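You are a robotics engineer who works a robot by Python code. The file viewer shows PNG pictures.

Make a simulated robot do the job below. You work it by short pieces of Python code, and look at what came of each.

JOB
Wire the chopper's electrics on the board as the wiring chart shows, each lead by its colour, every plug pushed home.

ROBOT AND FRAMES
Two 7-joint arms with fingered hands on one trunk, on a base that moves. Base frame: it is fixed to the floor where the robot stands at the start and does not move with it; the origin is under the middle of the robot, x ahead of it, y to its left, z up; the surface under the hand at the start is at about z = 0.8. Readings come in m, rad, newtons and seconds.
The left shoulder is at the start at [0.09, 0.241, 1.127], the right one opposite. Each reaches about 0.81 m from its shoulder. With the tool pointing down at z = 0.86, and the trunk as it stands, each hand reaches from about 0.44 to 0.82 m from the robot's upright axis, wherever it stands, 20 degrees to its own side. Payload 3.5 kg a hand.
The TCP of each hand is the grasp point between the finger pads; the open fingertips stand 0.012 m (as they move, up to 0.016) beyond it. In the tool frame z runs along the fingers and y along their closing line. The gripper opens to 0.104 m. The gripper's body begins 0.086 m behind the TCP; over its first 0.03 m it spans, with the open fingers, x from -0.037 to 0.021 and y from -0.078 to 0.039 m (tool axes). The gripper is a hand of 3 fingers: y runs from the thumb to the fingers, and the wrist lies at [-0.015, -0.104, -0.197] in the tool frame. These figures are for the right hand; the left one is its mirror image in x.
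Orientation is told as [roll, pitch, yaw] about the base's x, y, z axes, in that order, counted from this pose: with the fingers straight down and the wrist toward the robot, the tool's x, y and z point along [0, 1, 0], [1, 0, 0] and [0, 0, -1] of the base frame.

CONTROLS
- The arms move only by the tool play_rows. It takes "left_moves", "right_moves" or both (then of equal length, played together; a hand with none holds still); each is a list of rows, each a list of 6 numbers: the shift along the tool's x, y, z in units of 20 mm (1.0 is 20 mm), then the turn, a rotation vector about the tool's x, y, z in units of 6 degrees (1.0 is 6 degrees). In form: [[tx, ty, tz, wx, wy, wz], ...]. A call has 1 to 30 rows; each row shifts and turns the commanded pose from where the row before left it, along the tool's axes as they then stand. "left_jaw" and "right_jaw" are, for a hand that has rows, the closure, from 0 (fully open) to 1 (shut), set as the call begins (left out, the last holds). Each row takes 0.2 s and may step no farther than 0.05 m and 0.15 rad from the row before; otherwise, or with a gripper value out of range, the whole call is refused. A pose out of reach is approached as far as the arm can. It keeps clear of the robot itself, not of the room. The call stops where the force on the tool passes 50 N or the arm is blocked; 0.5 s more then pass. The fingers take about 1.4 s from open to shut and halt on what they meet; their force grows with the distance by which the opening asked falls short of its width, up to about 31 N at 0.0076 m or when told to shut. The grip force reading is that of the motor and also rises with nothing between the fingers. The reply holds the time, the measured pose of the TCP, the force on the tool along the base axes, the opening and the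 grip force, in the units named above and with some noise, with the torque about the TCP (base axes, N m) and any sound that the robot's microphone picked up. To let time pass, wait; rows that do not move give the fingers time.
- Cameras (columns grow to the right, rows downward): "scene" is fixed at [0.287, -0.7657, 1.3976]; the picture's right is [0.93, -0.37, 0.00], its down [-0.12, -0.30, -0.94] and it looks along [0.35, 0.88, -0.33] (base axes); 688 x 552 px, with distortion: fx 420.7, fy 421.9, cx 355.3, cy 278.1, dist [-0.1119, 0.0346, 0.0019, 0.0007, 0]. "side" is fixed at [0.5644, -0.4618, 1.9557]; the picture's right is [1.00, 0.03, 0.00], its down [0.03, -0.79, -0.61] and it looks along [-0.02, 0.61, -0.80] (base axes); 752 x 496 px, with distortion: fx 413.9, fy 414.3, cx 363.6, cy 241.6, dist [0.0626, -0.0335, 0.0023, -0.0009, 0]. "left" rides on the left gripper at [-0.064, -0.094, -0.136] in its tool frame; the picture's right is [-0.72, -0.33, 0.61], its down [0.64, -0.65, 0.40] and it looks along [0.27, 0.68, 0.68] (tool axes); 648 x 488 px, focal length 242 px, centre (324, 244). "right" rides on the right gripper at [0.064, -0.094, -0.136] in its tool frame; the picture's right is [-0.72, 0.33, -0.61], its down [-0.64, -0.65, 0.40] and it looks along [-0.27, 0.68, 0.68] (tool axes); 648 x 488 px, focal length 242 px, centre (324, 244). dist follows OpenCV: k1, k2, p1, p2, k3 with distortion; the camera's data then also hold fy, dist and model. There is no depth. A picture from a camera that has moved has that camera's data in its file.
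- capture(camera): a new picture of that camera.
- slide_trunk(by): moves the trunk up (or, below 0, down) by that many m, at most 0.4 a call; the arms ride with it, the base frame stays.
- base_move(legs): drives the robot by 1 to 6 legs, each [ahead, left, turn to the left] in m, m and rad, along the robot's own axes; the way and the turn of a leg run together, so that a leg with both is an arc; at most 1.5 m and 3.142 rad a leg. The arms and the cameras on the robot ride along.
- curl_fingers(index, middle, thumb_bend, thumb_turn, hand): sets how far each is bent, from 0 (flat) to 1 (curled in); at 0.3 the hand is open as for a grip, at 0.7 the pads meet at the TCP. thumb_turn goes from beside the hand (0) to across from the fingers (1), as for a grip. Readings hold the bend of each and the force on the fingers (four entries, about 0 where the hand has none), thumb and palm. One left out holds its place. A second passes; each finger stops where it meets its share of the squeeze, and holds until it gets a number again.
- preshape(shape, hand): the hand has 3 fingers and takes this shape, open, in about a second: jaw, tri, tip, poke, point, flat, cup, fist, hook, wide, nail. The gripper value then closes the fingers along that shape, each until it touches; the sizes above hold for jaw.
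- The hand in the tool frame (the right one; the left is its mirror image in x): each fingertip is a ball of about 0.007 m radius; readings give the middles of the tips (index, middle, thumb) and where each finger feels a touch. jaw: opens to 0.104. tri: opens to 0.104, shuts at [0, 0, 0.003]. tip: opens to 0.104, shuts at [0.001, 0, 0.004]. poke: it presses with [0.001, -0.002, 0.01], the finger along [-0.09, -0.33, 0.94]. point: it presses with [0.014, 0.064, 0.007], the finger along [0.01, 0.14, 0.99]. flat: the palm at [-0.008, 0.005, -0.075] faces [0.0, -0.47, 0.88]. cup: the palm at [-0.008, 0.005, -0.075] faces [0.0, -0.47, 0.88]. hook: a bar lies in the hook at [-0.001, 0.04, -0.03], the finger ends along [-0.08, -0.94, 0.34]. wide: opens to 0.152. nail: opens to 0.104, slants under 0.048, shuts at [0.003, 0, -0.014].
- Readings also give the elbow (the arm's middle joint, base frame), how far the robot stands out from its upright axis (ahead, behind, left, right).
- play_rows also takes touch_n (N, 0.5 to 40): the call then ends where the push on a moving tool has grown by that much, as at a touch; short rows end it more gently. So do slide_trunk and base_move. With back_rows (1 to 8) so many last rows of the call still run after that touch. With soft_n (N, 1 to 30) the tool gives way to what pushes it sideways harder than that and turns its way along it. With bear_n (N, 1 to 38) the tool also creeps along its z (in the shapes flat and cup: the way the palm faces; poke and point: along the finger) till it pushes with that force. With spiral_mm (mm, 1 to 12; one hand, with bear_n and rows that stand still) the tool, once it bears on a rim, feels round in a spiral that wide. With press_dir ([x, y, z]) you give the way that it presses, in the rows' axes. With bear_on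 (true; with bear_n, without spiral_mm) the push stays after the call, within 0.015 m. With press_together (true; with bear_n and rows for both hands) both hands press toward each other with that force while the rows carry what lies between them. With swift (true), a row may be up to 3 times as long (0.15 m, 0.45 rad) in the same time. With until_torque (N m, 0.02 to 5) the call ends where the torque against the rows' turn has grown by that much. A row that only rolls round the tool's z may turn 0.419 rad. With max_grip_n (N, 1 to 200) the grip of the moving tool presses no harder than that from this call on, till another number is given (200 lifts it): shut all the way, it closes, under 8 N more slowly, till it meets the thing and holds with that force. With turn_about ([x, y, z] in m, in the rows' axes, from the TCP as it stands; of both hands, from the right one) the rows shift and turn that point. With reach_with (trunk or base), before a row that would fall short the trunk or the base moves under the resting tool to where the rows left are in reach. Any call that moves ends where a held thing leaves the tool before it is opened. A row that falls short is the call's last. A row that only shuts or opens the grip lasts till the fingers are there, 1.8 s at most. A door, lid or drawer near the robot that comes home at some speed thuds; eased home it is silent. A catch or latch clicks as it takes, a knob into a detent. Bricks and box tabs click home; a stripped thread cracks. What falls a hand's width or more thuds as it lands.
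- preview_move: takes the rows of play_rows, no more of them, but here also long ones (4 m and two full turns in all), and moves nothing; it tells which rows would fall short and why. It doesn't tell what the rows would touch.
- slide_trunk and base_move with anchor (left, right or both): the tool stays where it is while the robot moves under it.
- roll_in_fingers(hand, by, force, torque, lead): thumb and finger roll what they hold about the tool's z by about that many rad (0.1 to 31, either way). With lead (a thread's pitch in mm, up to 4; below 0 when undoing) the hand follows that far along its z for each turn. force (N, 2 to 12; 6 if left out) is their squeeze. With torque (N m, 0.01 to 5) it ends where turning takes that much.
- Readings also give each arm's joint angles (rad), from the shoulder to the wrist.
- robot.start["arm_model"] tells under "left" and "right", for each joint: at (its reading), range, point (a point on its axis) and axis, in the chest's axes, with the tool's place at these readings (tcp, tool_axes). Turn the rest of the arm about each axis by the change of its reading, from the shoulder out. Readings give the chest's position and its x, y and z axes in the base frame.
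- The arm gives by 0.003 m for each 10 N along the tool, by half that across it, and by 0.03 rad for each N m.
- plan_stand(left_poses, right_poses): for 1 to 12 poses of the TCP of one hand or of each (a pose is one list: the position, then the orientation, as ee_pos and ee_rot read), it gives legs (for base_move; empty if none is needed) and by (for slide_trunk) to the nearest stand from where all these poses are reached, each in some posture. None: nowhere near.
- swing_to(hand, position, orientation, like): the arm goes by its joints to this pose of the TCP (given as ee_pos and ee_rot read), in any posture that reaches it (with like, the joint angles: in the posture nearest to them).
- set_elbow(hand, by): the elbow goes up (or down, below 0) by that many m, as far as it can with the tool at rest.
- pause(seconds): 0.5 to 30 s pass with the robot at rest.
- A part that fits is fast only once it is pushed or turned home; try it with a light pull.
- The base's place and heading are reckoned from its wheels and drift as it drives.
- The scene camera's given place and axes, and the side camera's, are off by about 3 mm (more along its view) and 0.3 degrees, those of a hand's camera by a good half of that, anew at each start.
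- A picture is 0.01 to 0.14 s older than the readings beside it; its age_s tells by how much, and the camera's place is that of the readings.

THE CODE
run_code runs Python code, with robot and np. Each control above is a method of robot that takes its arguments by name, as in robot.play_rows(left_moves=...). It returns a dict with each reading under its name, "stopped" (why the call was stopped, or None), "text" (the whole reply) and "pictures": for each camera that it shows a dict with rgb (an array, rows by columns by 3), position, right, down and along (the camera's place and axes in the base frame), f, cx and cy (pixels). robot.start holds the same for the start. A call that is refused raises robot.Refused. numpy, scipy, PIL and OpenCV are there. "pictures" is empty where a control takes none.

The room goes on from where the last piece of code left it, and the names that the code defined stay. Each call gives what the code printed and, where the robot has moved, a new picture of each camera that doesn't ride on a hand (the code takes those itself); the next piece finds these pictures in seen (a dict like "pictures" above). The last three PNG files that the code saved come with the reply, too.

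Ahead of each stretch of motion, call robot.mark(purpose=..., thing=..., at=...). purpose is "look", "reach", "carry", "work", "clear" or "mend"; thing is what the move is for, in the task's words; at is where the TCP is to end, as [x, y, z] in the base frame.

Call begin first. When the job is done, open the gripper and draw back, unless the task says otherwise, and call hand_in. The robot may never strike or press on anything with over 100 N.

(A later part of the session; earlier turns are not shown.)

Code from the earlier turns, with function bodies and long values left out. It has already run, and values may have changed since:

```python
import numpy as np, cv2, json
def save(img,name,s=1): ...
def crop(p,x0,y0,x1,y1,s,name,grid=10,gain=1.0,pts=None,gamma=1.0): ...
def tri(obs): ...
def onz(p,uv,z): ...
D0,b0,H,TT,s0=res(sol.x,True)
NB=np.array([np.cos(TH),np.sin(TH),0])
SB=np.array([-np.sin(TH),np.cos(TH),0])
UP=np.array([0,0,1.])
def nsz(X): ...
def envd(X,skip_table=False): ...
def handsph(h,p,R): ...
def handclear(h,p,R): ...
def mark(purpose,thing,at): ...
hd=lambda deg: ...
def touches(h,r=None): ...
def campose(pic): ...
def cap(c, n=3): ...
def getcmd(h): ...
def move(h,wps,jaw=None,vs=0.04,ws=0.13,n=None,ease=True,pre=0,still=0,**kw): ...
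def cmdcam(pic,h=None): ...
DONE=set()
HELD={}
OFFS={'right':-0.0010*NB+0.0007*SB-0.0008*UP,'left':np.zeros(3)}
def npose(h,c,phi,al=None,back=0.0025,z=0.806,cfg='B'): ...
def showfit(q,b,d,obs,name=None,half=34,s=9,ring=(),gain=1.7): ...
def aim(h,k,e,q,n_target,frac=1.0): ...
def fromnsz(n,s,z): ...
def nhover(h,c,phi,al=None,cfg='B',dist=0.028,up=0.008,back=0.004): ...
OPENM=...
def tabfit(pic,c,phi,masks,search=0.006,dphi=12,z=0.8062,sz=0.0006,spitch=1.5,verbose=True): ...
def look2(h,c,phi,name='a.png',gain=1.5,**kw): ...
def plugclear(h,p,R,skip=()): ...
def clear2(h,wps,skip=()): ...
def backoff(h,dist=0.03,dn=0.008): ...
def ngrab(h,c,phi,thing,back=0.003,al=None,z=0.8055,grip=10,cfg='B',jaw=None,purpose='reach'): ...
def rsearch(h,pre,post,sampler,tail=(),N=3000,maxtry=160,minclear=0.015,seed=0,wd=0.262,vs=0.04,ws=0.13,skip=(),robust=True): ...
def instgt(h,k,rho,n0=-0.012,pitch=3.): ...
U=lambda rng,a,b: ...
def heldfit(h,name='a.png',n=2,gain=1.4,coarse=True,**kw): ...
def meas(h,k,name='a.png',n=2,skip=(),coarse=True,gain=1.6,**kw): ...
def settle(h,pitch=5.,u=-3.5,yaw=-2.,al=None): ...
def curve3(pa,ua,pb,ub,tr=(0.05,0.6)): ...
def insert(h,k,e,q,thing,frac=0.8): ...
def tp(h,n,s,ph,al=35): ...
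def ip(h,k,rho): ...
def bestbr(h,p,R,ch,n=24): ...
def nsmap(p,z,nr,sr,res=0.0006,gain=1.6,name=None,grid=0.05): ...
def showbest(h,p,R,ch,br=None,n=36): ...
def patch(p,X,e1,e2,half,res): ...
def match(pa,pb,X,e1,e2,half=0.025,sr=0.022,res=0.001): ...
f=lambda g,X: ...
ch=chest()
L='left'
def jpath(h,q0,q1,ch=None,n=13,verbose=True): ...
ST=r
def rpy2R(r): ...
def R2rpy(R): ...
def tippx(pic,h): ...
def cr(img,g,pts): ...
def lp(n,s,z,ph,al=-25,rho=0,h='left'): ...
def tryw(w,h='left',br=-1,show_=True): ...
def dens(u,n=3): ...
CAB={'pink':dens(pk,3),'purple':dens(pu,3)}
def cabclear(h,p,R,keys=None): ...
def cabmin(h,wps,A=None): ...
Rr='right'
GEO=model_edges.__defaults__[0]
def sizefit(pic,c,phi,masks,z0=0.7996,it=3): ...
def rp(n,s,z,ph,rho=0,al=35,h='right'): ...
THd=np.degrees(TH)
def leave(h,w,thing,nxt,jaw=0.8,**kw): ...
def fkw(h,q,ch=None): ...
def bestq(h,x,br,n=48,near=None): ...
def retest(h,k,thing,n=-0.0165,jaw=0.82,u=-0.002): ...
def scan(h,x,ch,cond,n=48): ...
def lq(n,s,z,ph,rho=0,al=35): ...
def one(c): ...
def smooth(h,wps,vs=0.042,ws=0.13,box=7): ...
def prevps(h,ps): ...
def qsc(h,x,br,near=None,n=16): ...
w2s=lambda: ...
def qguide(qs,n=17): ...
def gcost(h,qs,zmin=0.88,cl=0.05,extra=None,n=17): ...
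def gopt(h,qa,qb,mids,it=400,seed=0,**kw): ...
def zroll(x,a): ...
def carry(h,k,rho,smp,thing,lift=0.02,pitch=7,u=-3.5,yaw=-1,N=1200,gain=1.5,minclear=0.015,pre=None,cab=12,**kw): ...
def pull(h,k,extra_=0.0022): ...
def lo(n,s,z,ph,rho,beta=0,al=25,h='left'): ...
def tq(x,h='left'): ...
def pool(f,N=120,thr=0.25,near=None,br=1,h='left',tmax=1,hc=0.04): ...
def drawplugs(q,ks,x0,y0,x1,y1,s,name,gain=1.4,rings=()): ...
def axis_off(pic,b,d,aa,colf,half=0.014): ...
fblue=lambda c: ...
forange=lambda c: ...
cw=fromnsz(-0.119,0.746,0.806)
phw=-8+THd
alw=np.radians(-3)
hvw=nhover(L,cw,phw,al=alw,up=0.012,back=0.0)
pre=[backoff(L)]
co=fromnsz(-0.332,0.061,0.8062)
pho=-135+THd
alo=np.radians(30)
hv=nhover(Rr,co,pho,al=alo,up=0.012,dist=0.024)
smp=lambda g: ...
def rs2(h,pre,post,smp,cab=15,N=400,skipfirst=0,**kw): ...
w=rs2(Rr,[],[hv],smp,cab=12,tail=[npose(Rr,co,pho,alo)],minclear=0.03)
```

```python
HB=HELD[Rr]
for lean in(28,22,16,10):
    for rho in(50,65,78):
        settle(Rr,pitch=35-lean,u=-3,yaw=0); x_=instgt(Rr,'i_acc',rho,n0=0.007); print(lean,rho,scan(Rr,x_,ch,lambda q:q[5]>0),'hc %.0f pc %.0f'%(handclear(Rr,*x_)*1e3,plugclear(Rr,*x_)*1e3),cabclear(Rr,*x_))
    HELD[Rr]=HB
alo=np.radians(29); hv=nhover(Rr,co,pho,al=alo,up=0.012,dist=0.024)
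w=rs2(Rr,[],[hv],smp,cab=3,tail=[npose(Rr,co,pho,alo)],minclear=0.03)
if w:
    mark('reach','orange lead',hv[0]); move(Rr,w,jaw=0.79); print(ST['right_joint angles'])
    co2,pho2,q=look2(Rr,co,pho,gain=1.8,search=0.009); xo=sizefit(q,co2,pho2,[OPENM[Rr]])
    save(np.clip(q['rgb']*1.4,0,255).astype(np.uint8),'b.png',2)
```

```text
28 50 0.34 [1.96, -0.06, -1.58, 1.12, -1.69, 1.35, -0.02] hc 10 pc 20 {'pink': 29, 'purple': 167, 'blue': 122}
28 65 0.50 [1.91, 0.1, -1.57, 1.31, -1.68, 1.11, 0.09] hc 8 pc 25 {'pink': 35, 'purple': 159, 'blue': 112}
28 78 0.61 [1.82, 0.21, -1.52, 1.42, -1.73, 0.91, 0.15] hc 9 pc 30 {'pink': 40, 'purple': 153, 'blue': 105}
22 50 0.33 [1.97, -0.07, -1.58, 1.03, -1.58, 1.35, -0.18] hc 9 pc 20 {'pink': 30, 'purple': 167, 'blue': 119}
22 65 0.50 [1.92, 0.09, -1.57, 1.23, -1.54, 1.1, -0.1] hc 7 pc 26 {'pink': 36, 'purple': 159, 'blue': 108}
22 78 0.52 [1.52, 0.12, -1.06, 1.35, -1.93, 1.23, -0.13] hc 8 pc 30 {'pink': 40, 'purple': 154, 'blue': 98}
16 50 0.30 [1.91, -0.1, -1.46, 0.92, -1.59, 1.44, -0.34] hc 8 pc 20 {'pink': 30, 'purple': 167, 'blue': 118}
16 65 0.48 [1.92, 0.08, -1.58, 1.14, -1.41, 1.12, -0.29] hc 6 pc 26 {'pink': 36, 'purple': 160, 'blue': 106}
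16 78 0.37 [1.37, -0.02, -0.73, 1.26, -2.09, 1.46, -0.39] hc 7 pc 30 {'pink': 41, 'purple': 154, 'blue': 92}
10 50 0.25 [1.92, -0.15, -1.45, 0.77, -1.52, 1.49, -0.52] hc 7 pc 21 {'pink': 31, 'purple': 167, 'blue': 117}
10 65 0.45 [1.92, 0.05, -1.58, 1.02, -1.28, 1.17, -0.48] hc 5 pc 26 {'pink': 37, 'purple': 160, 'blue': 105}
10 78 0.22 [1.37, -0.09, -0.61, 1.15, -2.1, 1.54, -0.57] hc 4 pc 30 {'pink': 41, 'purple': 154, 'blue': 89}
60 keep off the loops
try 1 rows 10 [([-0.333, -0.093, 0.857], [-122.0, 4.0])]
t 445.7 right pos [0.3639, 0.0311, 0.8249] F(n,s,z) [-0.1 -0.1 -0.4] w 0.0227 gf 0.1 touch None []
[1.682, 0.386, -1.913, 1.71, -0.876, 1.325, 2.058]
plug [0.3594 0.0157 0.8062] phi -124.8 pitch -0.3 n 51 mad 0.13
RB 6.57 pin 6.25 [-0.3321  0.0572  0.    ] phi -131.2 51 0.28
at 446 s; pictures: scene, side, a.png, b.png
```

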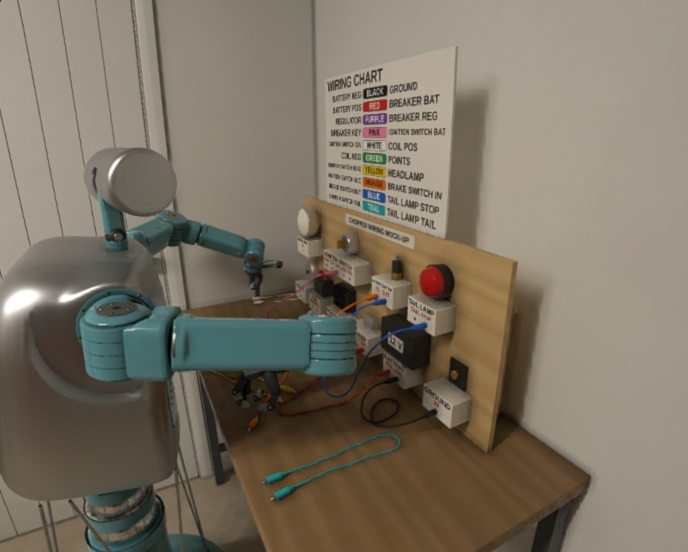

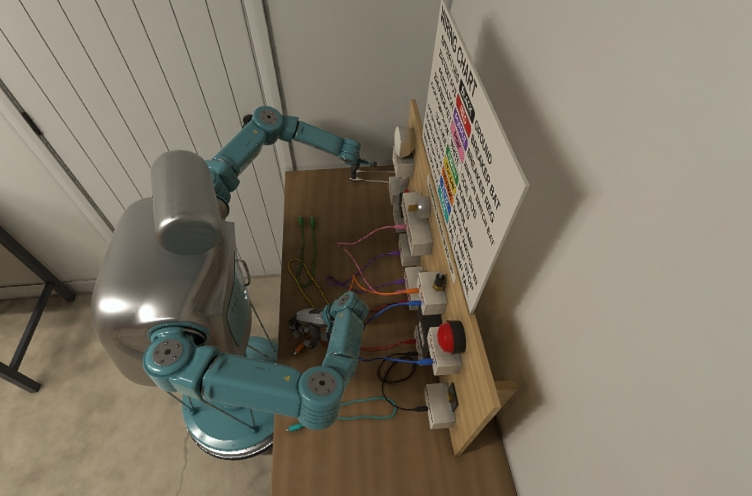

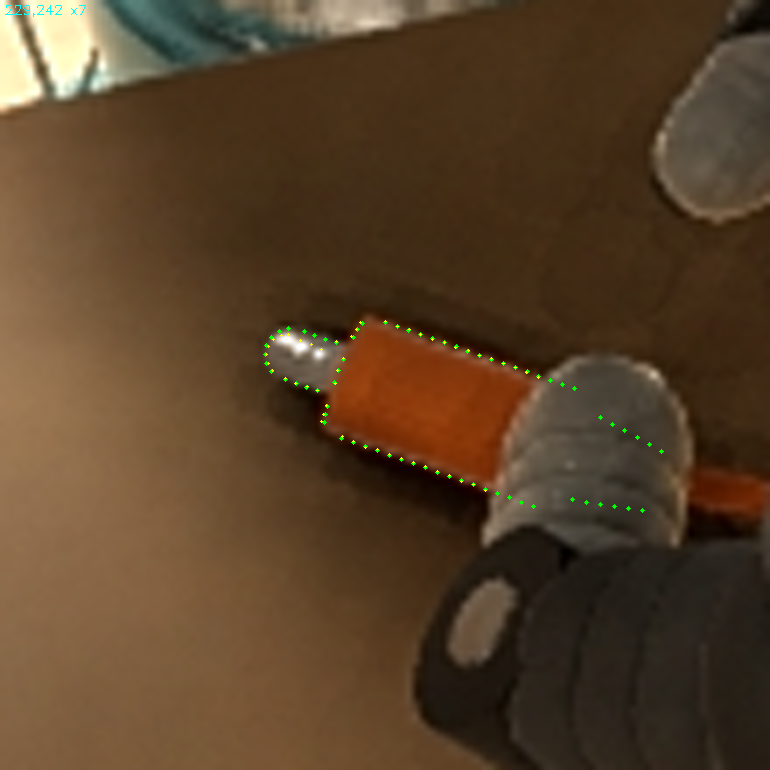

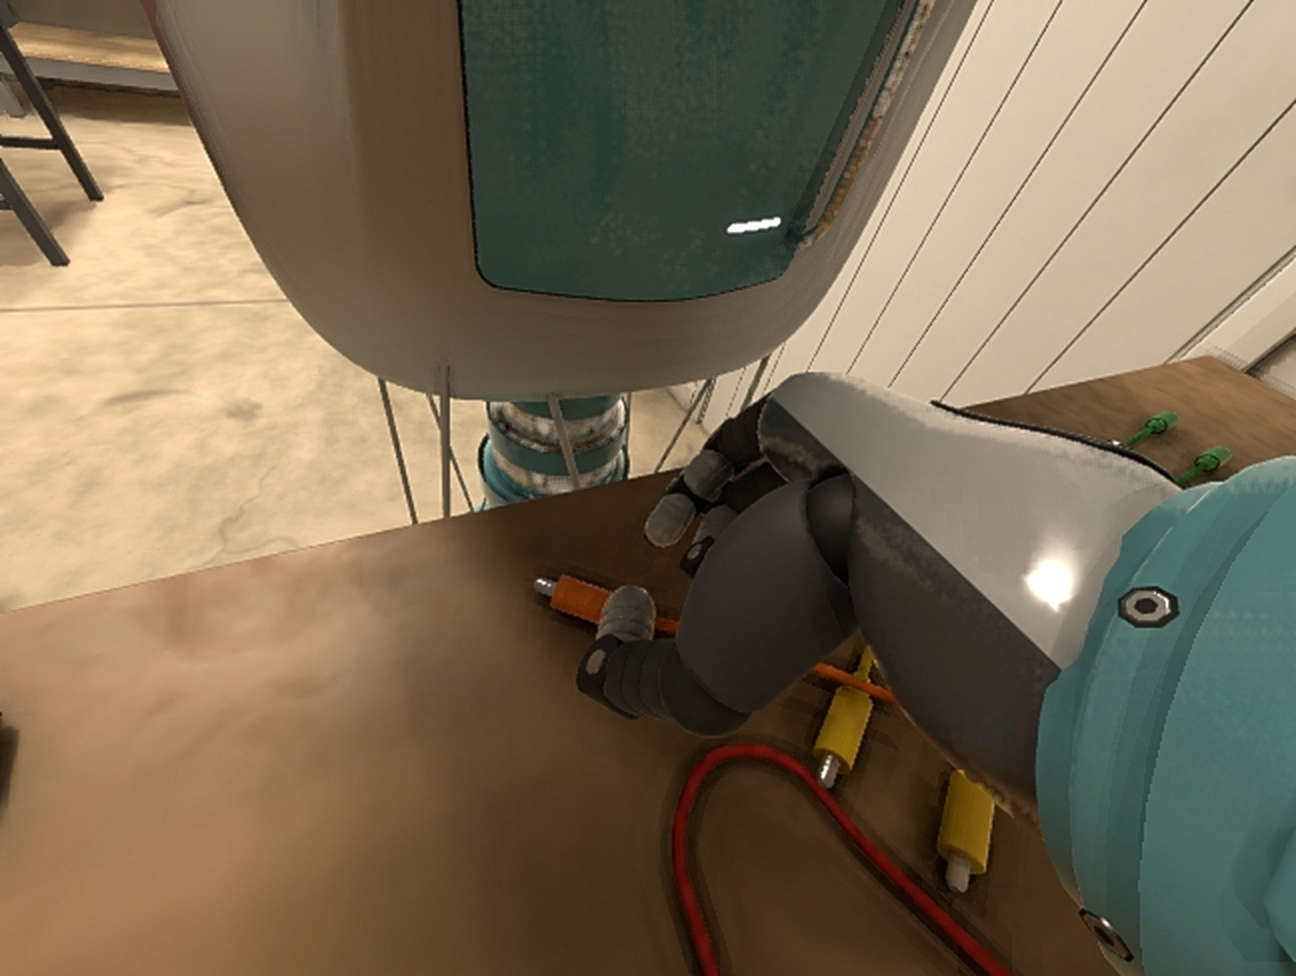

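```python
ps_=cap('side')
CAB['orange']=dens(np.array([onz(ps_,(u,v),z) for u,v,z in[(405,292,1.033),(392,293,1.03),(378,292,1.0),(366,289,0.965),(357,283,0.93)]]).reshape(-1,3),3); print(nsz(CAB['orange'][::3]).round(3).tolist())
def carry(h,k,rho,smp,thing,lift=0.02,lean=28,u=-3,yaw=0,N=500,gain=1.5,minclear=0.015,pre=None,cab=10,n0=-0.016,**kw):
    settle(h,pitch=35-lean,u=u,yaw=yaw); p0,Ra=getcmd(h); pre=[(p0+lift*UP,Ra)] if pre is None else pre
    tgt=instgt(h,k,rho,n0=n0); post=[(tgt[0]-0.03*NB,tgt[1]),tgt]; fin=(tgt[0]+(0.007-n0)*NB,tgt[1]); print('at home: hc %.1f pc %.1f'%(handclear(h,*fin)*1e3,plugclear(h,*fin)*1e3),cabclear(h,*fin),'start',cabclear(h,*pre[-1]),'post',cabclear(h,*post[0]))
    cab=min(cab,min(cabclear(h,*pre[-1]).values())-1,min(cabclear(h,*post[0]).values())-1)
    w=rs2(h,pre,post,smp,cab=cab,N=N,tail=[(tgt[0]+(0.016-n0)*NB,tgt[1])],minclear=minclear,**kw)
    if not w: return None
    print('clear',min(c[0] for c in clear2(h,w)[3:]),min(c[1] for c in clear2(h,w)),'cables',cabmin(h,w))
    mark('carry',thing,tgt[0]); r=move(h,w,max_grip_n=10); print(ST[h+'_joint angles'])
    if r['stopped'] or touches(h) is None: return None
    return meas(h,k,gain=gain,al=np.radians(lean))
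r=ngrab(Rr,co2,pho2,'orange lead',back=0.003,z=0.8057,al=alo)
heldfit(Rr,gain=1.6,name='b.png',al=alo)
smp=lambda g:[rp(U(g,-0.33,-0.26),U(g,0.02,0.10),U(g,0.93,1.02),U(g,-100,-70),U(g,5,45),30),rp(U(g,-0.24,-0.15),U(g,0.14,0.22),U(g,1.05,1.11),U(g,-40,-10),U(g,40,70),25)]
m_=carry(Rr,'i_acc',66,smp,'orange lead',lean=22)
```

```text
[[-0.034, 0.087, 1.033], [-0.067, 0.089, 1.03], [-0.1, 0.112, 1.0], [-0.128, 0.145, 0.965], [-0.151, 0.188, 0.93]]
t 447.1 right pos [0.3592, 0.0152, 0.794] F(n,s,z) [1.4 1.1 9. ] w 0.023 gf 0.1 touch [[-3.4, 21.8, -7.9], [-10.5, 0.9, -25.0], [-0.8, -20.4, -8.6]] []
   ff [1.7, 3.3, 0.1, 0.1, 4.0, 0.0] pinch z 0.8058
t 448.4 right pos [0.3586, 0.0158, 0.7927] F(n,s,z) [-1.   1.1  5.1] w 0.011 gf 10.1 touch [[1.2, 9.2, -11.5], None, [1.5, -8.0, -14.6]] []
   ff [9.4, 0.0, 0.1, 0.0, 7.1, 0.1] tips [[3.2, 10.5, -15.4], [2.8, -13.5, -16.5]]
ball [23.1 -0.3 -6.8] yaw 1.1 (prior -1.1) pitch 4.3 lever 21.5 u 0.6 dy 0.8 n 47 mad 0.14 
at home: hc 3.3 pc 26.0 {'pink': 38, 'purple': 160, 'blue': 108, 'orange': 79} start {'pink': 133, 'purple': 181, 'blue': 10, 'orange': 39} post {'pink': 35, 'purple': 159, 'blue': 113, 'orange': 67}
60 keep off the loops
try 1 rows 24 [([-0.295, 0.09, 0.922], [-91.0, 9.0]), ([-0.173, 0.22, 1.05], [-1.0, 47.0])]
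clear 25 26 cables 0
t 453.7 right pos [0.6289, 0.2636, 1.0275] F(n,s,z) [-0.2 -0.7  0.9] w 0.0079 gf 4.6 touch [[2.7, 5.2, -14.1], None, [3.5, -7.2, -15.1]] []
[1.861, 0.134, -1.491, 1.342, -1.632, 1.148, -0.024]
holes {'i_head': [-0.1, -0.8], 'i_ign': [0.0, -0.6], 'i_acc': [-0.1, 0.5], 'i_tail': [0.8, -0.6]} true-cmd [-2.5 -0.1 -1.3]
ball [23.8 -1.5 -7.1] yaw -3.0 (prior -1.5) pitch 5.2 lever 21.3 u -1.2 dy 0.7 n 50 mad 0.18 
ball-hole [-15.6  -4.9   0.6] axis s,z deg [-3.2  4.4]
at 454 s; pictures: scene, side, b.png, a.png
```

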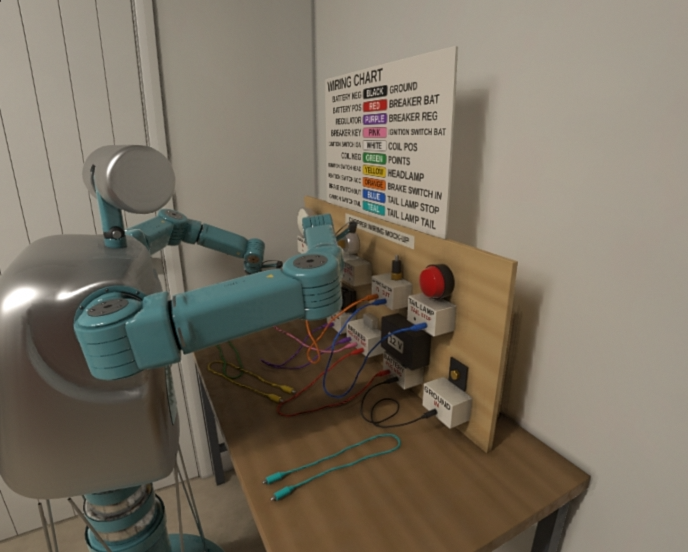

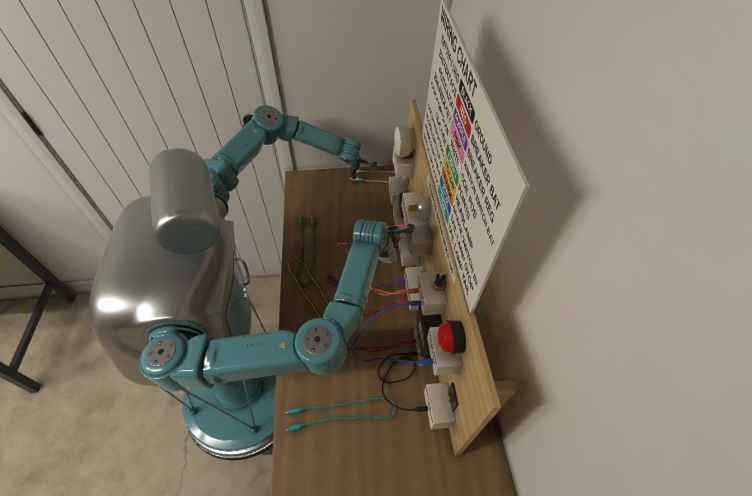

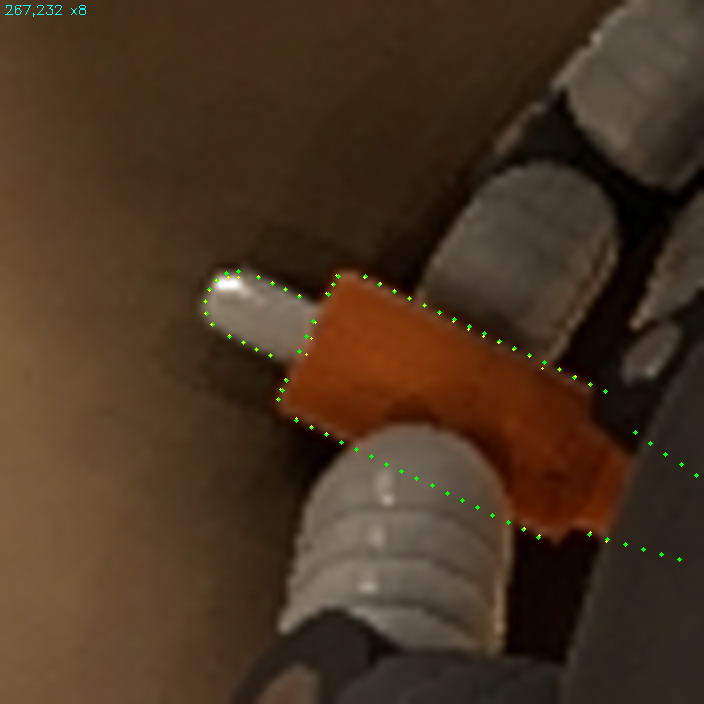

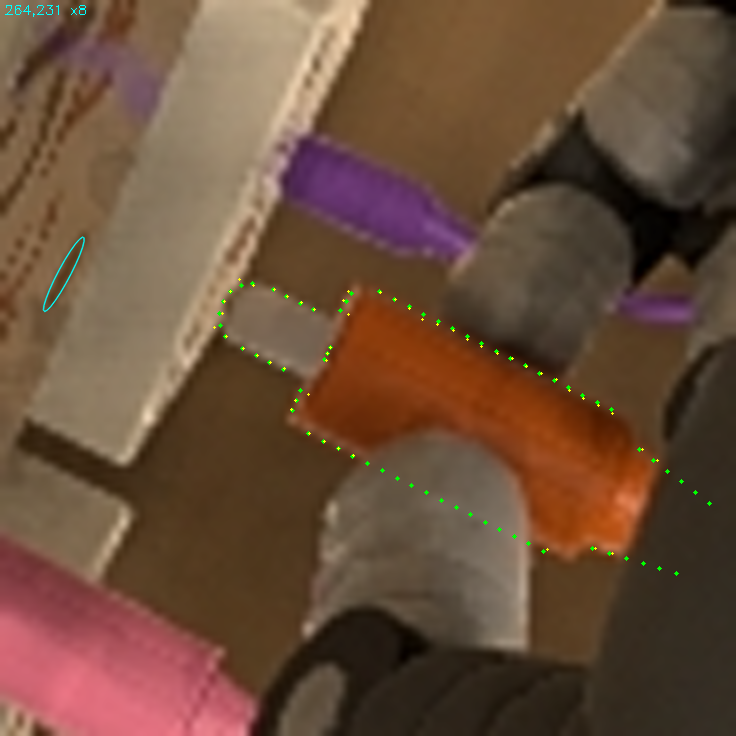

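```python
e,q,o=m_
fpink=lambda c:(c[:,0]-1.5*c[:,1]+0.5*c[:,2])/(c.sum(1)+30)
ob,nb=axis_off(q,H['i_bat']+0.0068*NB,NB,-np.array([0.010,0.014,0.018,0.022,0.026]),fpink); print('pink',(ob*1e3).round(1),(np.array([NB,SB,UP])@nb).round(2))
def worst(h,p,R):
    X,r=handsph(h,p,R); d=envd(X)-r; i=np.argsort(d)[:3]; return [(int(j),round(float(d[j])*1e3,1),nsz(X[j])[0].round(3).tolist()) for j in i]
for fr in(0.8,0.5):
    t1=aim(Rr,'i_acc',e,q,0.0075,fr); print(fr,worst(Rr,*t1))
drawplugs(q,['i_bat','k_reg','k_key'],170,190,370,390,5,'a.png',rings=['i_acc','i_tail','i_ign','i_head'],gain=1.6);
```

```text
pink [-0.1 -0.   0.2  0.3  0.3] [0.   0.74 0.67]
0.8 [(9, 1.5, [-0.014, 0.274, 1.066]), (11, 5.1, [-0.013, 0.271, 1.057]), (12, 6.9, [-0.013, 0.25, 1.012])]
0.5 [(9, 2.2, [-0.015, 0.274, 1.066]), (11, 5.5, [-0.013, 0.271, 1.056]), (12, 6.8, [-0.013, 0.251, 1.012])]
at 454 s; pictures: a.png
```

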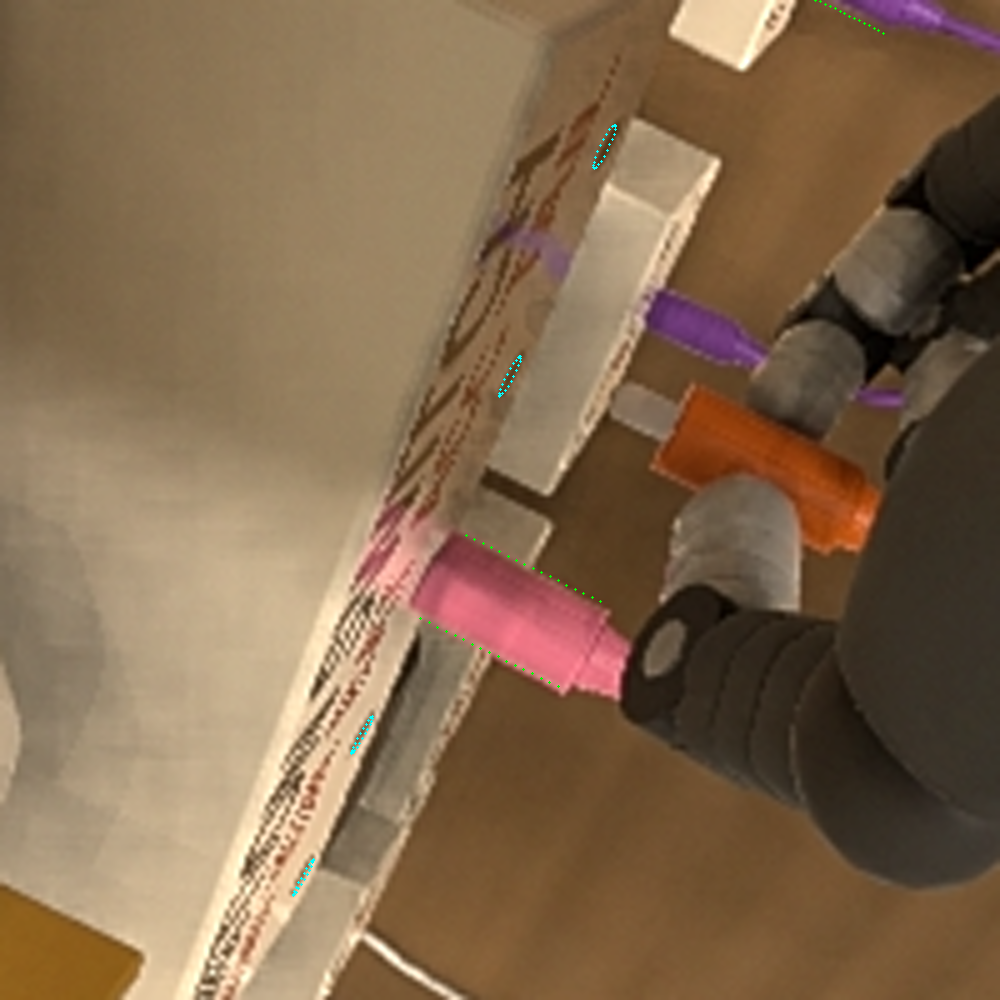

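```python
ok=insert(Rr,'i_acc',e,q,'orange lead',frac=0.6); print(ok,DONE)
```

```text
clear 1.9 22.9 every row is in reach
t 455.2 right pos [0.6455, 0.2713, 1.0275] F(n,s,z) [-4.3 -0.5  0. ] w 0.0081 gf 11.0 touch [[2.9, 5.8, -14.0], None, [3.5, -7.2, -14.8]] []
   ff [6.3, 0.0, 0.0, 0.1, 6.2, 0.0]
t 456.7 right pos [0.6558, 0.2735, 1.0286] F(n,s,z) [-15.3  -1.8  -2.4] w 0.0073 gf 29.9 touch [[3.4, 7.0, -14.8], None, [2.1, -5.3, -16.2]] ['heard: snap']
{'h': 'right', 'k': 'i_acc', 'cmd': array([-4.9, -1. ,  1.6]), 'meas': array([-13.4,  -0.2,  -0.3]), 'F': array([-15.3,  -1.8,  -2.4])}
t 457.6 right pos [0.6529, 0.27, 1.0273] F(n,s,z) [3.9 1.7 2. ] w 0.006 gf 14.8 touch [[3.4, 5.9, -13.6], None, [2.1, -6.8, -15.7]] []
{'h': 'right', 'k': 'i_acc', 'cmd': array([-14.3,  -0. ,   1.3]), 'meas': array([-14.9,   0.7,   1.2]), 'F': array([3.9, 1.7, 2. ])}
held True
True {'k_bat', 'bat_pos', 'k_reg', 'i_bat', 'ground', 'bat_neg', 't_stop', 'i_acc', 'k_key', 'b_in', 'reg', 'b_out'}
at 458 s; pictures: scene, side, a.png
```

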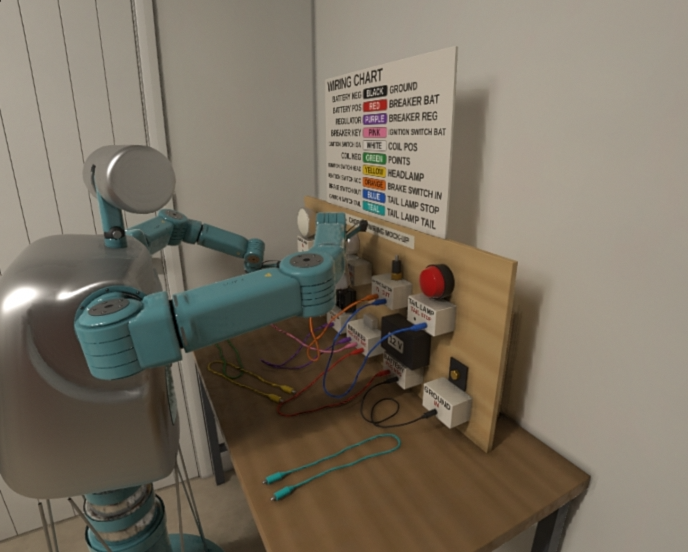

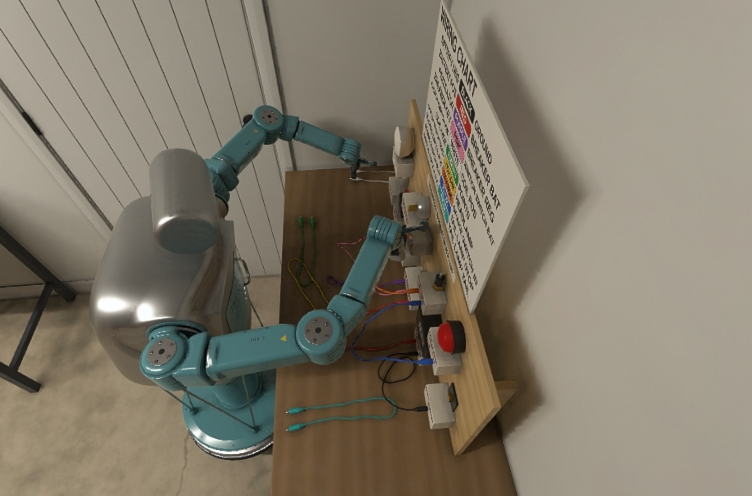

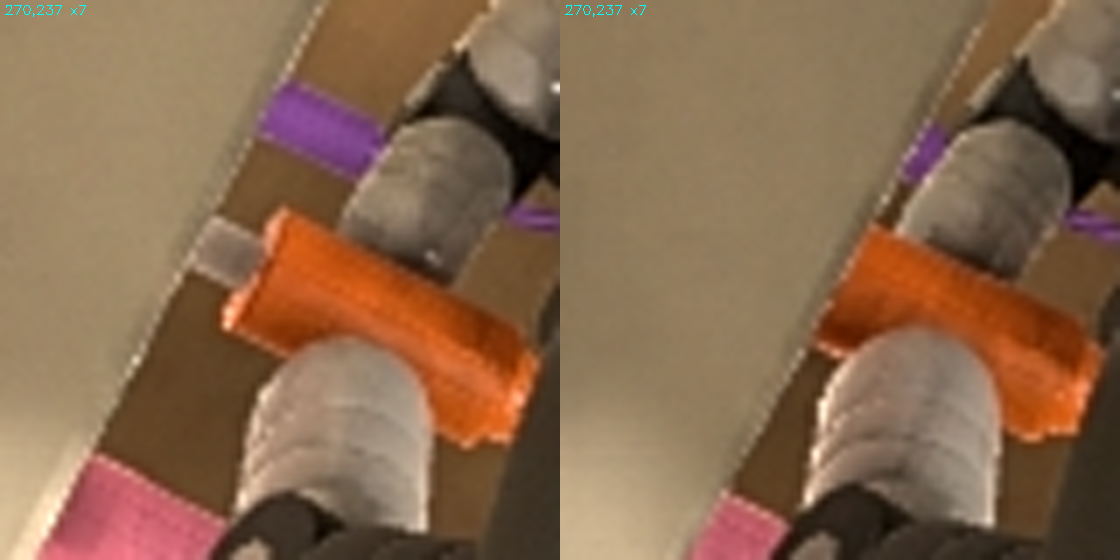

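```python
GEO['RB']=0.0064; ct=fromnsz(-0.3405,-0.1505,0.806); pht=-170+THd; alt=np.radians(33)
hv=nhover(Rr,ct,pht,al=alt,up=0.012)
smp=lambda g:[rp(U(g,-0.2,-0.14),U(g,0.12,0.19),U(g,1.06,1.11),U(g,-35,-5),U(g,35,65),25),rp(U(g,-0.33,-0.26),U(g,-0.1,0.0),U(g,0.94,1.04),U(g,-110,-70),U(g,0,35),30)]
w=rs2(Rr,[backoff(Rr,0.03,0.012)],[hv],smp,cab=25,tail=[npose(Rr,ct,pht,alt)],minclear=0.03,skip=('i_acc',))
if w:
    leave(Rr,w,'orange lead','teal lead',jaw=0.81)
    ct2,pht2,q=look2(Rr,ct,pht,gain=1.2,search=0.008,z=0.806); print(nsz(ct2),pht2-THd)
    ps_=cap('side'); pc_=cap('scene'); crop(ps_,310,220,450,380,6,'b.png',gain=1.7,grid=10); crop(pc_,255,250,435,410,6,'c.png',gain=1.6,grid=10)
```

```text
60 keep off the loops
try 1 rows 28 [([-0.165, 0.13, 1.05], [-15.0, 46.0]), ([-0.26, -0.016, 0.976], [-83.0, 23.0])]
t 465.5 right pos [0.388, -0.1876, 0.826] F(n,s,z) [-0.1  0.1 -0.1] w 0.0207 gf 0.1 touch None []
[1.768, 1.171, -2.073, 1.785, -0.833, 1.368, 1.923]
plug [ 0.3743 -0.1934  0.806 ] phi -162.6 pitch -0.4 n 48 mad 0.18
[[-0.34108813 -0.15170403  0.80601171]] -169.25540222166913
at 466 s; pictures: scene, side, a.png, b.png, c.png
```

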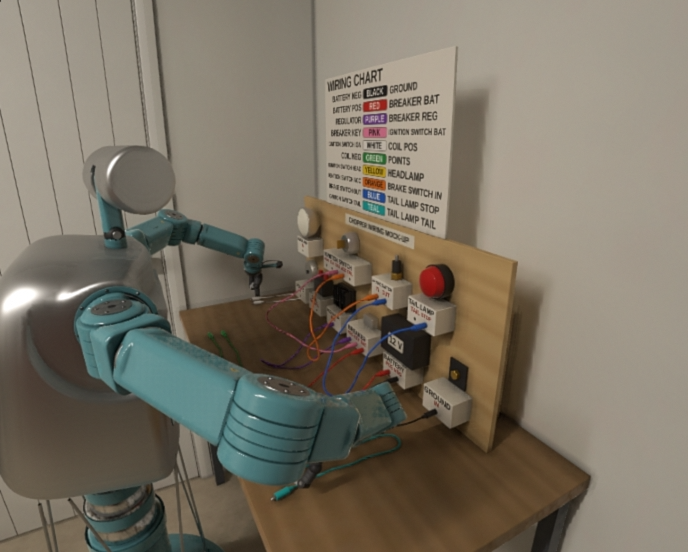

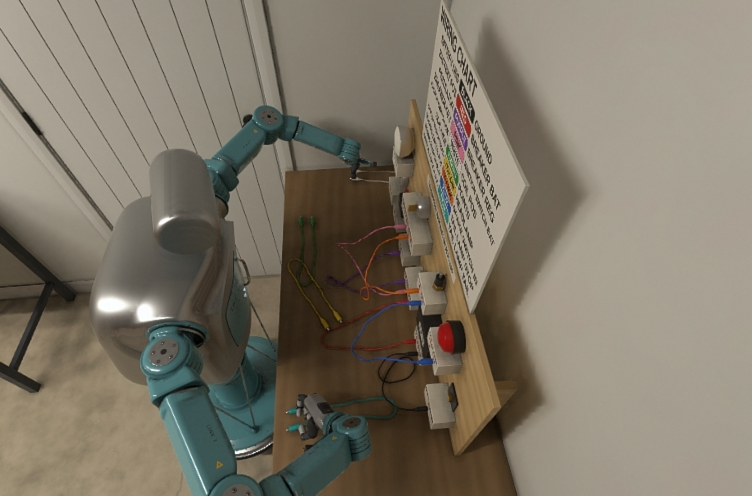

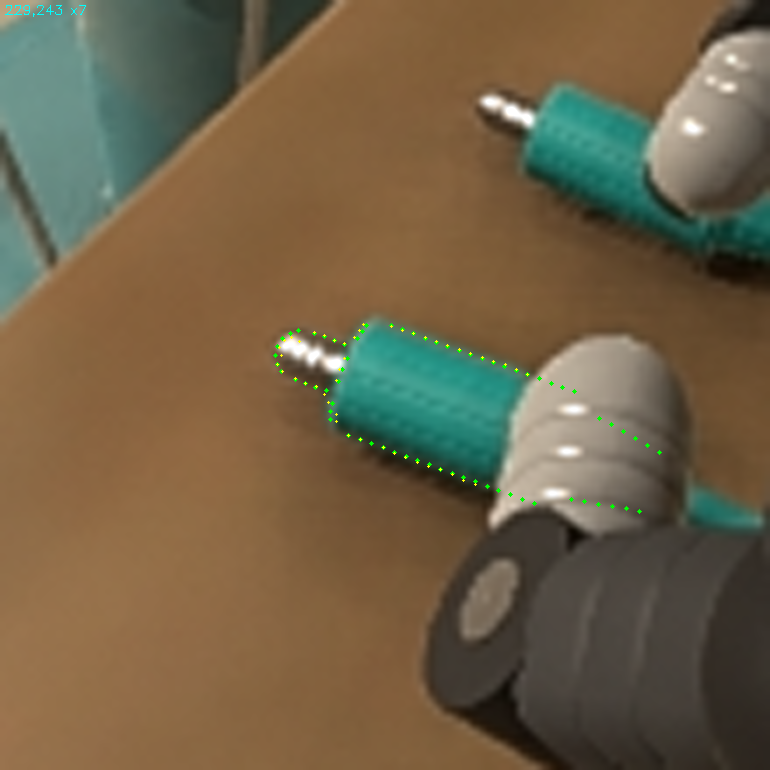

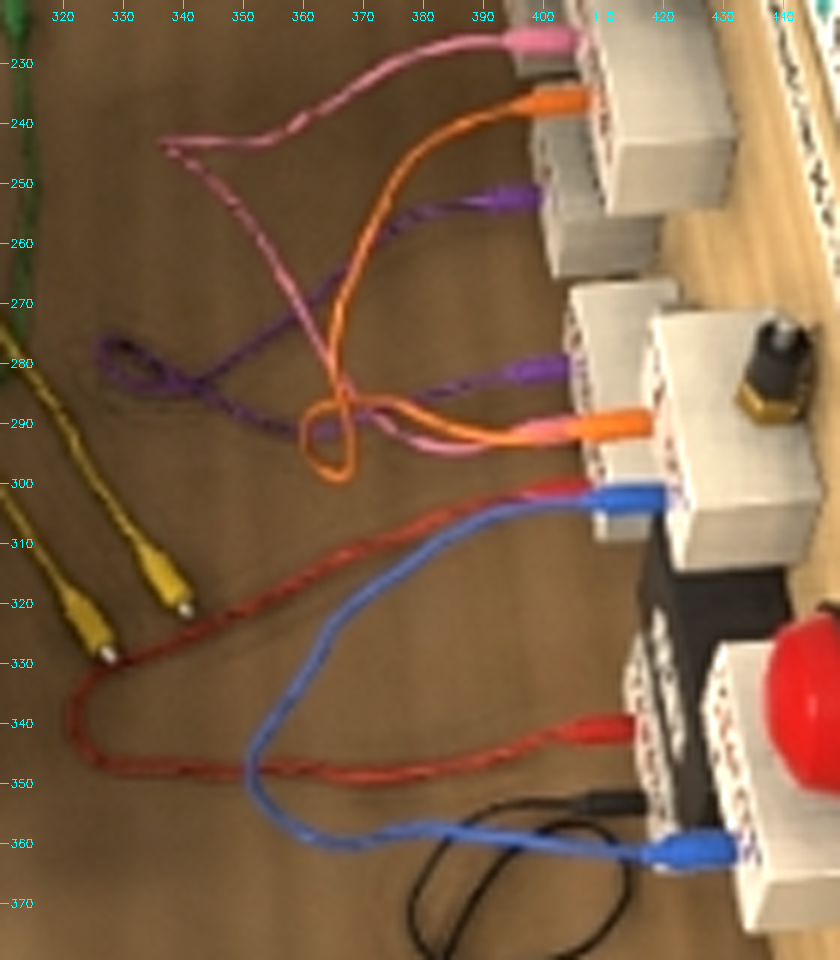

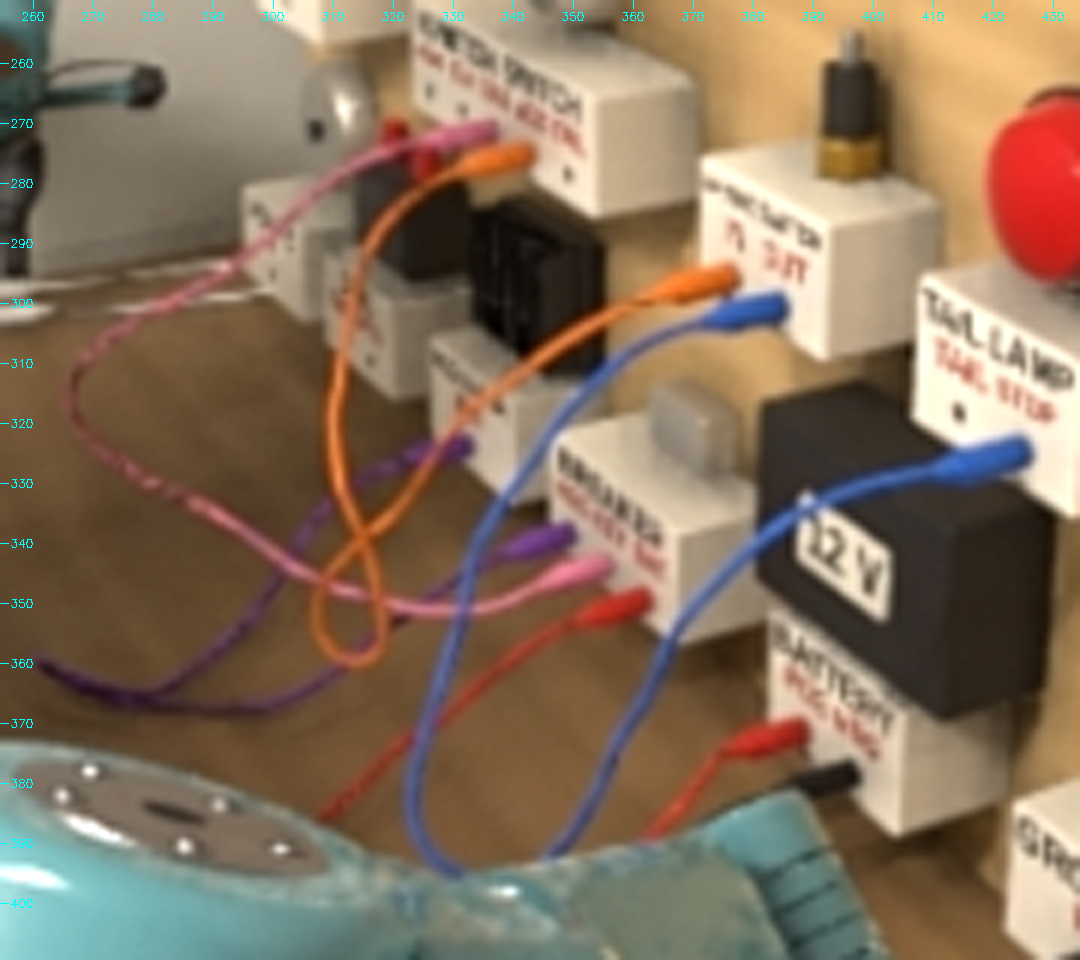

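```python
def pairs(A,B): return np.array([tri([(ps_,a),(pc_,b)]) for a,b in zip(A,B)])
o1=curve3(pc_,[(331,278),(323,282),(316,290),(312,305),(310,322),(312,334),(316,342),(318,354),(313,360)],ps_,[(396,237),(387,240),(378,246),(372,257),(367,269),(365,281),(367,288),(368,297),(364,299)],tr=(0.8,1.3))
o2=curve3(pc_,[(307,352),(314,340),(322,333),(337,315),(352,305),(363,299)],ps_,[(360,292),(365,287),(372,286),(381,290),(393,292),(405,291)],tr=(0.8,1.3))
b1=curve3(pc_,[(371,303),(359,308),(349,318),(338,334),(332,350),(326,370),(323,384),(330,395)],ps_,[(408,302.5),(398,303),(386,308),(374,316),(365,325),(358,337),(351.5,348)],tr=(0.7,1.2))
b2=curve3(pc_,[(346,392),(357,375),(367,355),(380,341),(393,333),(409,328)],ps_,[(356,357),(366,360.5),(378,357.5),(390,359),(404,360.5),(417,362)],tr=(0.7,1.2))
print(nsz(np.vstack([o1,o2])).round(3).tolist()); print(nsz(np.vstack([b1,b2])).round(3).tolist())
CAB['orange']=dens(np.vstack([o1,o2]),3); CAB['blue']=dens(np.vstack([b1,b2]),3)
lft=np.cross(UP,hd(pht2)); r=ngrab(Rr,ct2+0.002*lft,pht2,'teal lead',back=0.003,z=0.8057,al=alt)
heldfit(Rr,gain=1.2,name='b.png',al=alt)
```

```text
[[-0.034, 0.268, 1.029], [-0.136, 0.095, 1.089], [-0.113, 0.19, 1.035], [-0.097, 0.257, 0.967], [-0.12, 0.219, 0.938], [-0.125, 0.197, 0.915], [-0.121, 0.181, 0.898], [-0.12, 0.175, 0.866], [-0.117, 0.218, 0.827], [-0.142, 0.193, 0.869], [-0.123, 0.191, 0.9], [-0.106, 0.178, 0.921], [-0.089, 0.124, 0.988], [-0.062, 0.099, 1.018], [-0.036, 0.091, 1.031]]
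[[-0.035, 0.057, 1.033], [-0.066, 0.057, 1.027], [-0.094, 0.052, 1.01], [-0.127, 0.041, 0.983], [-0.144, 0.04, 0.949], [-0.181, -0.008, 0.935], [-0.18, 0.011, 0.889], [-0.127, 0.092, 0.795], [-0.142, -0.022, 0.876], [-0.123, -0.036, 0.92], [-0.111, -0.057, 0.975], [-0.093, -0.075, 1.011], [-0.07, -0.086, 1.027], [-0.039, -0.096, 1.035]]
t 467.0 right pos [0.3738, -0.1959, 0.7949] F(n,s,z) [ 0.8 -1.   5.5] w 0.0206 gf 0.1 touch [[-1.9, 21.1, -7.3], [-11.6, 0.7, -25.3], [-0.8, -20.2, -7.6]] []
   ff [1.5, 3.1, 0.1, 0.1, 1.5, 0.0] pinch z 0.8060
t 468.4 right pos [0.3732, -0.1952, 0.7931] F(n,s,z) [ 0.4 -0.6  4.1] w 0.0093 gf 10.5 touch [[2.8, 5.8, -14.1], None, [1.3, -10.1, -14.1]] []
   ff [8.6, 0.0, 0.0, 0.0, 9.8, 0.0] tips [[4.1, 9.3, -14.4], [2.9, -12.5, -16.2]]
ball [23.7 -1.8 -3.6] yaw -0.7 (prior -2.6) pitch 1.4 lever 23.1 u 1.0 dy 0.0 n 50 mad 0.18
at 469 s; pictures: scene, side, b.png
```

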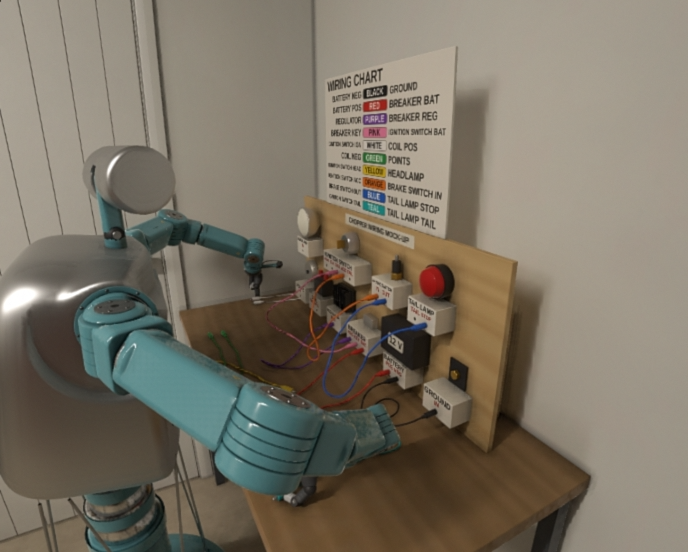

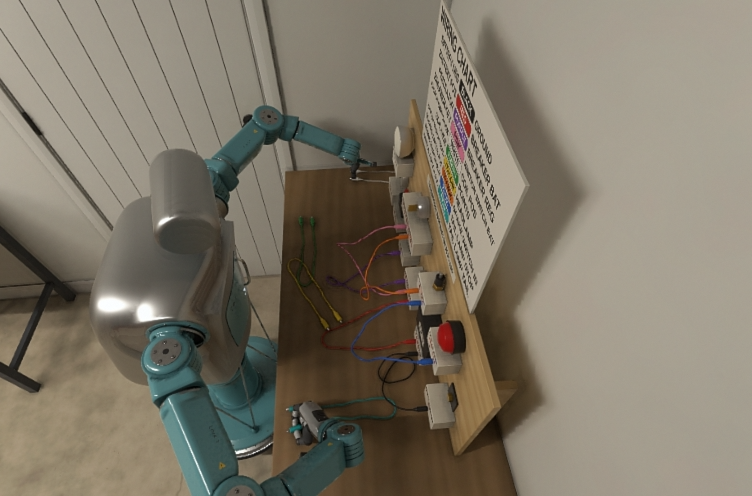

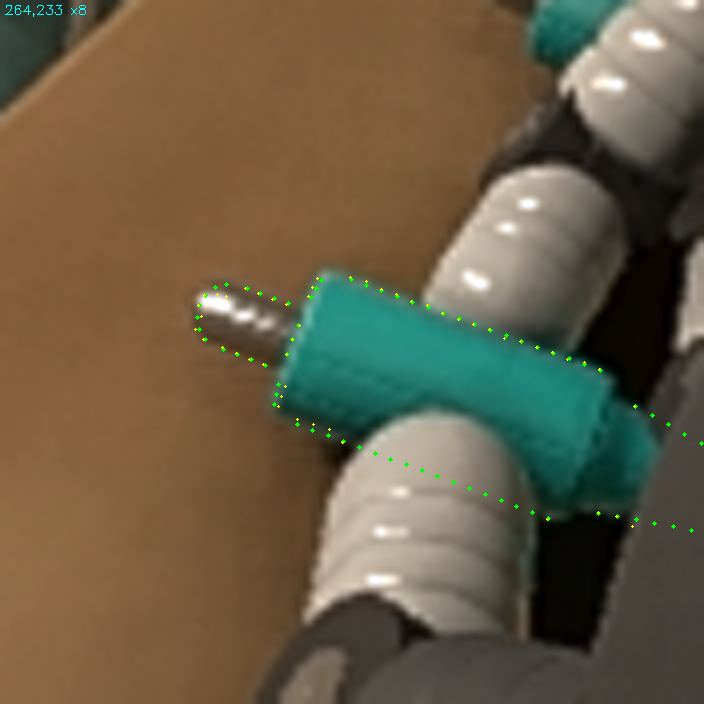

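```python
o1[1]=fromnsz(-0.06,0.27,1.017); o1[2]=fromnsz(-0.083,0.265,0.995); b1[5]=fromnsz(-0.165,0.03,0.915); b1[7]=fromnsz(-0.17,-0.005,0.862)
CAB['orange']=dens(np.vstack([o1,o2]),3); CAB['blue']=dens(np.vstack([b1,b2]),3)
smp=lambda g:[rp(U(g,-0.34,-0.28),U(g,-0.12,-0.02),U(g,0.93,1.02),U(g,-115,-80),U(g,0,40),33),rp(U(g,-0.25,-0.17),U(g,0.10,0.19),U(g,1.05,1.11),U(g,-45,-10),U(g,40,70),30)]
m_=carry(Rr,'i_tail',66,smp,'teal lead',lean=29,cab=25)
ps_=cap('side'); nsmap(ps_,0.805,(-0.42,0.08),(-0.25,0.35),res=0.0006,gain=1.7,name='b.png')
```

```text
at home: hc 8.7 pc 25.7 {'pink': 67, 'purple': 180, 'blue': 80, 'orange': 39} start {'pink': 356, 'purple': 382, 'blue': 146, 'orange': 313} post {'pink': 68, 'purple': 180, 'blue': 88, 'orange': 42}
60 keep off the loops
try 1 rows 28 [([-0.294, -0.041, 0.954], [-88.0, 19.0]), ([-0.163, 0.132, 1.066], [-34.0, 53.0])]
clear 30 26 cables 36
t 475.2 right pos [0.6368, 0.2305, 1.0287] F(n,s,z) [-0.5  0.2  0.6] w 0.0068 gf 4.8 touch [[3.0, 4.9, -13.0], None, [2.6, -8.2, -15.0]] []
[1.953, 0.243, -1.623, 1.522, -1.679, 1.059, 0.187]
holes {'i_head': [-0.4, -0.3], 'i_ign': [-0.3, 0.1], 'i_tail': [0.1, -0.0]} true-cmd [-1.   2.  -0.1]
ball [24.8 -2.2 -4.7] yaw -1.9 (prior -0.5) pitch 5.0 lever 23.7 u 0.0 dy 0.6 n 49 mad 0.27 
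ball-hole [-14.6  -3.5   3. ] axis s,z deg [-3.4  3.7]
at 478 s; pictures: scene, side, a.png, b.png
```

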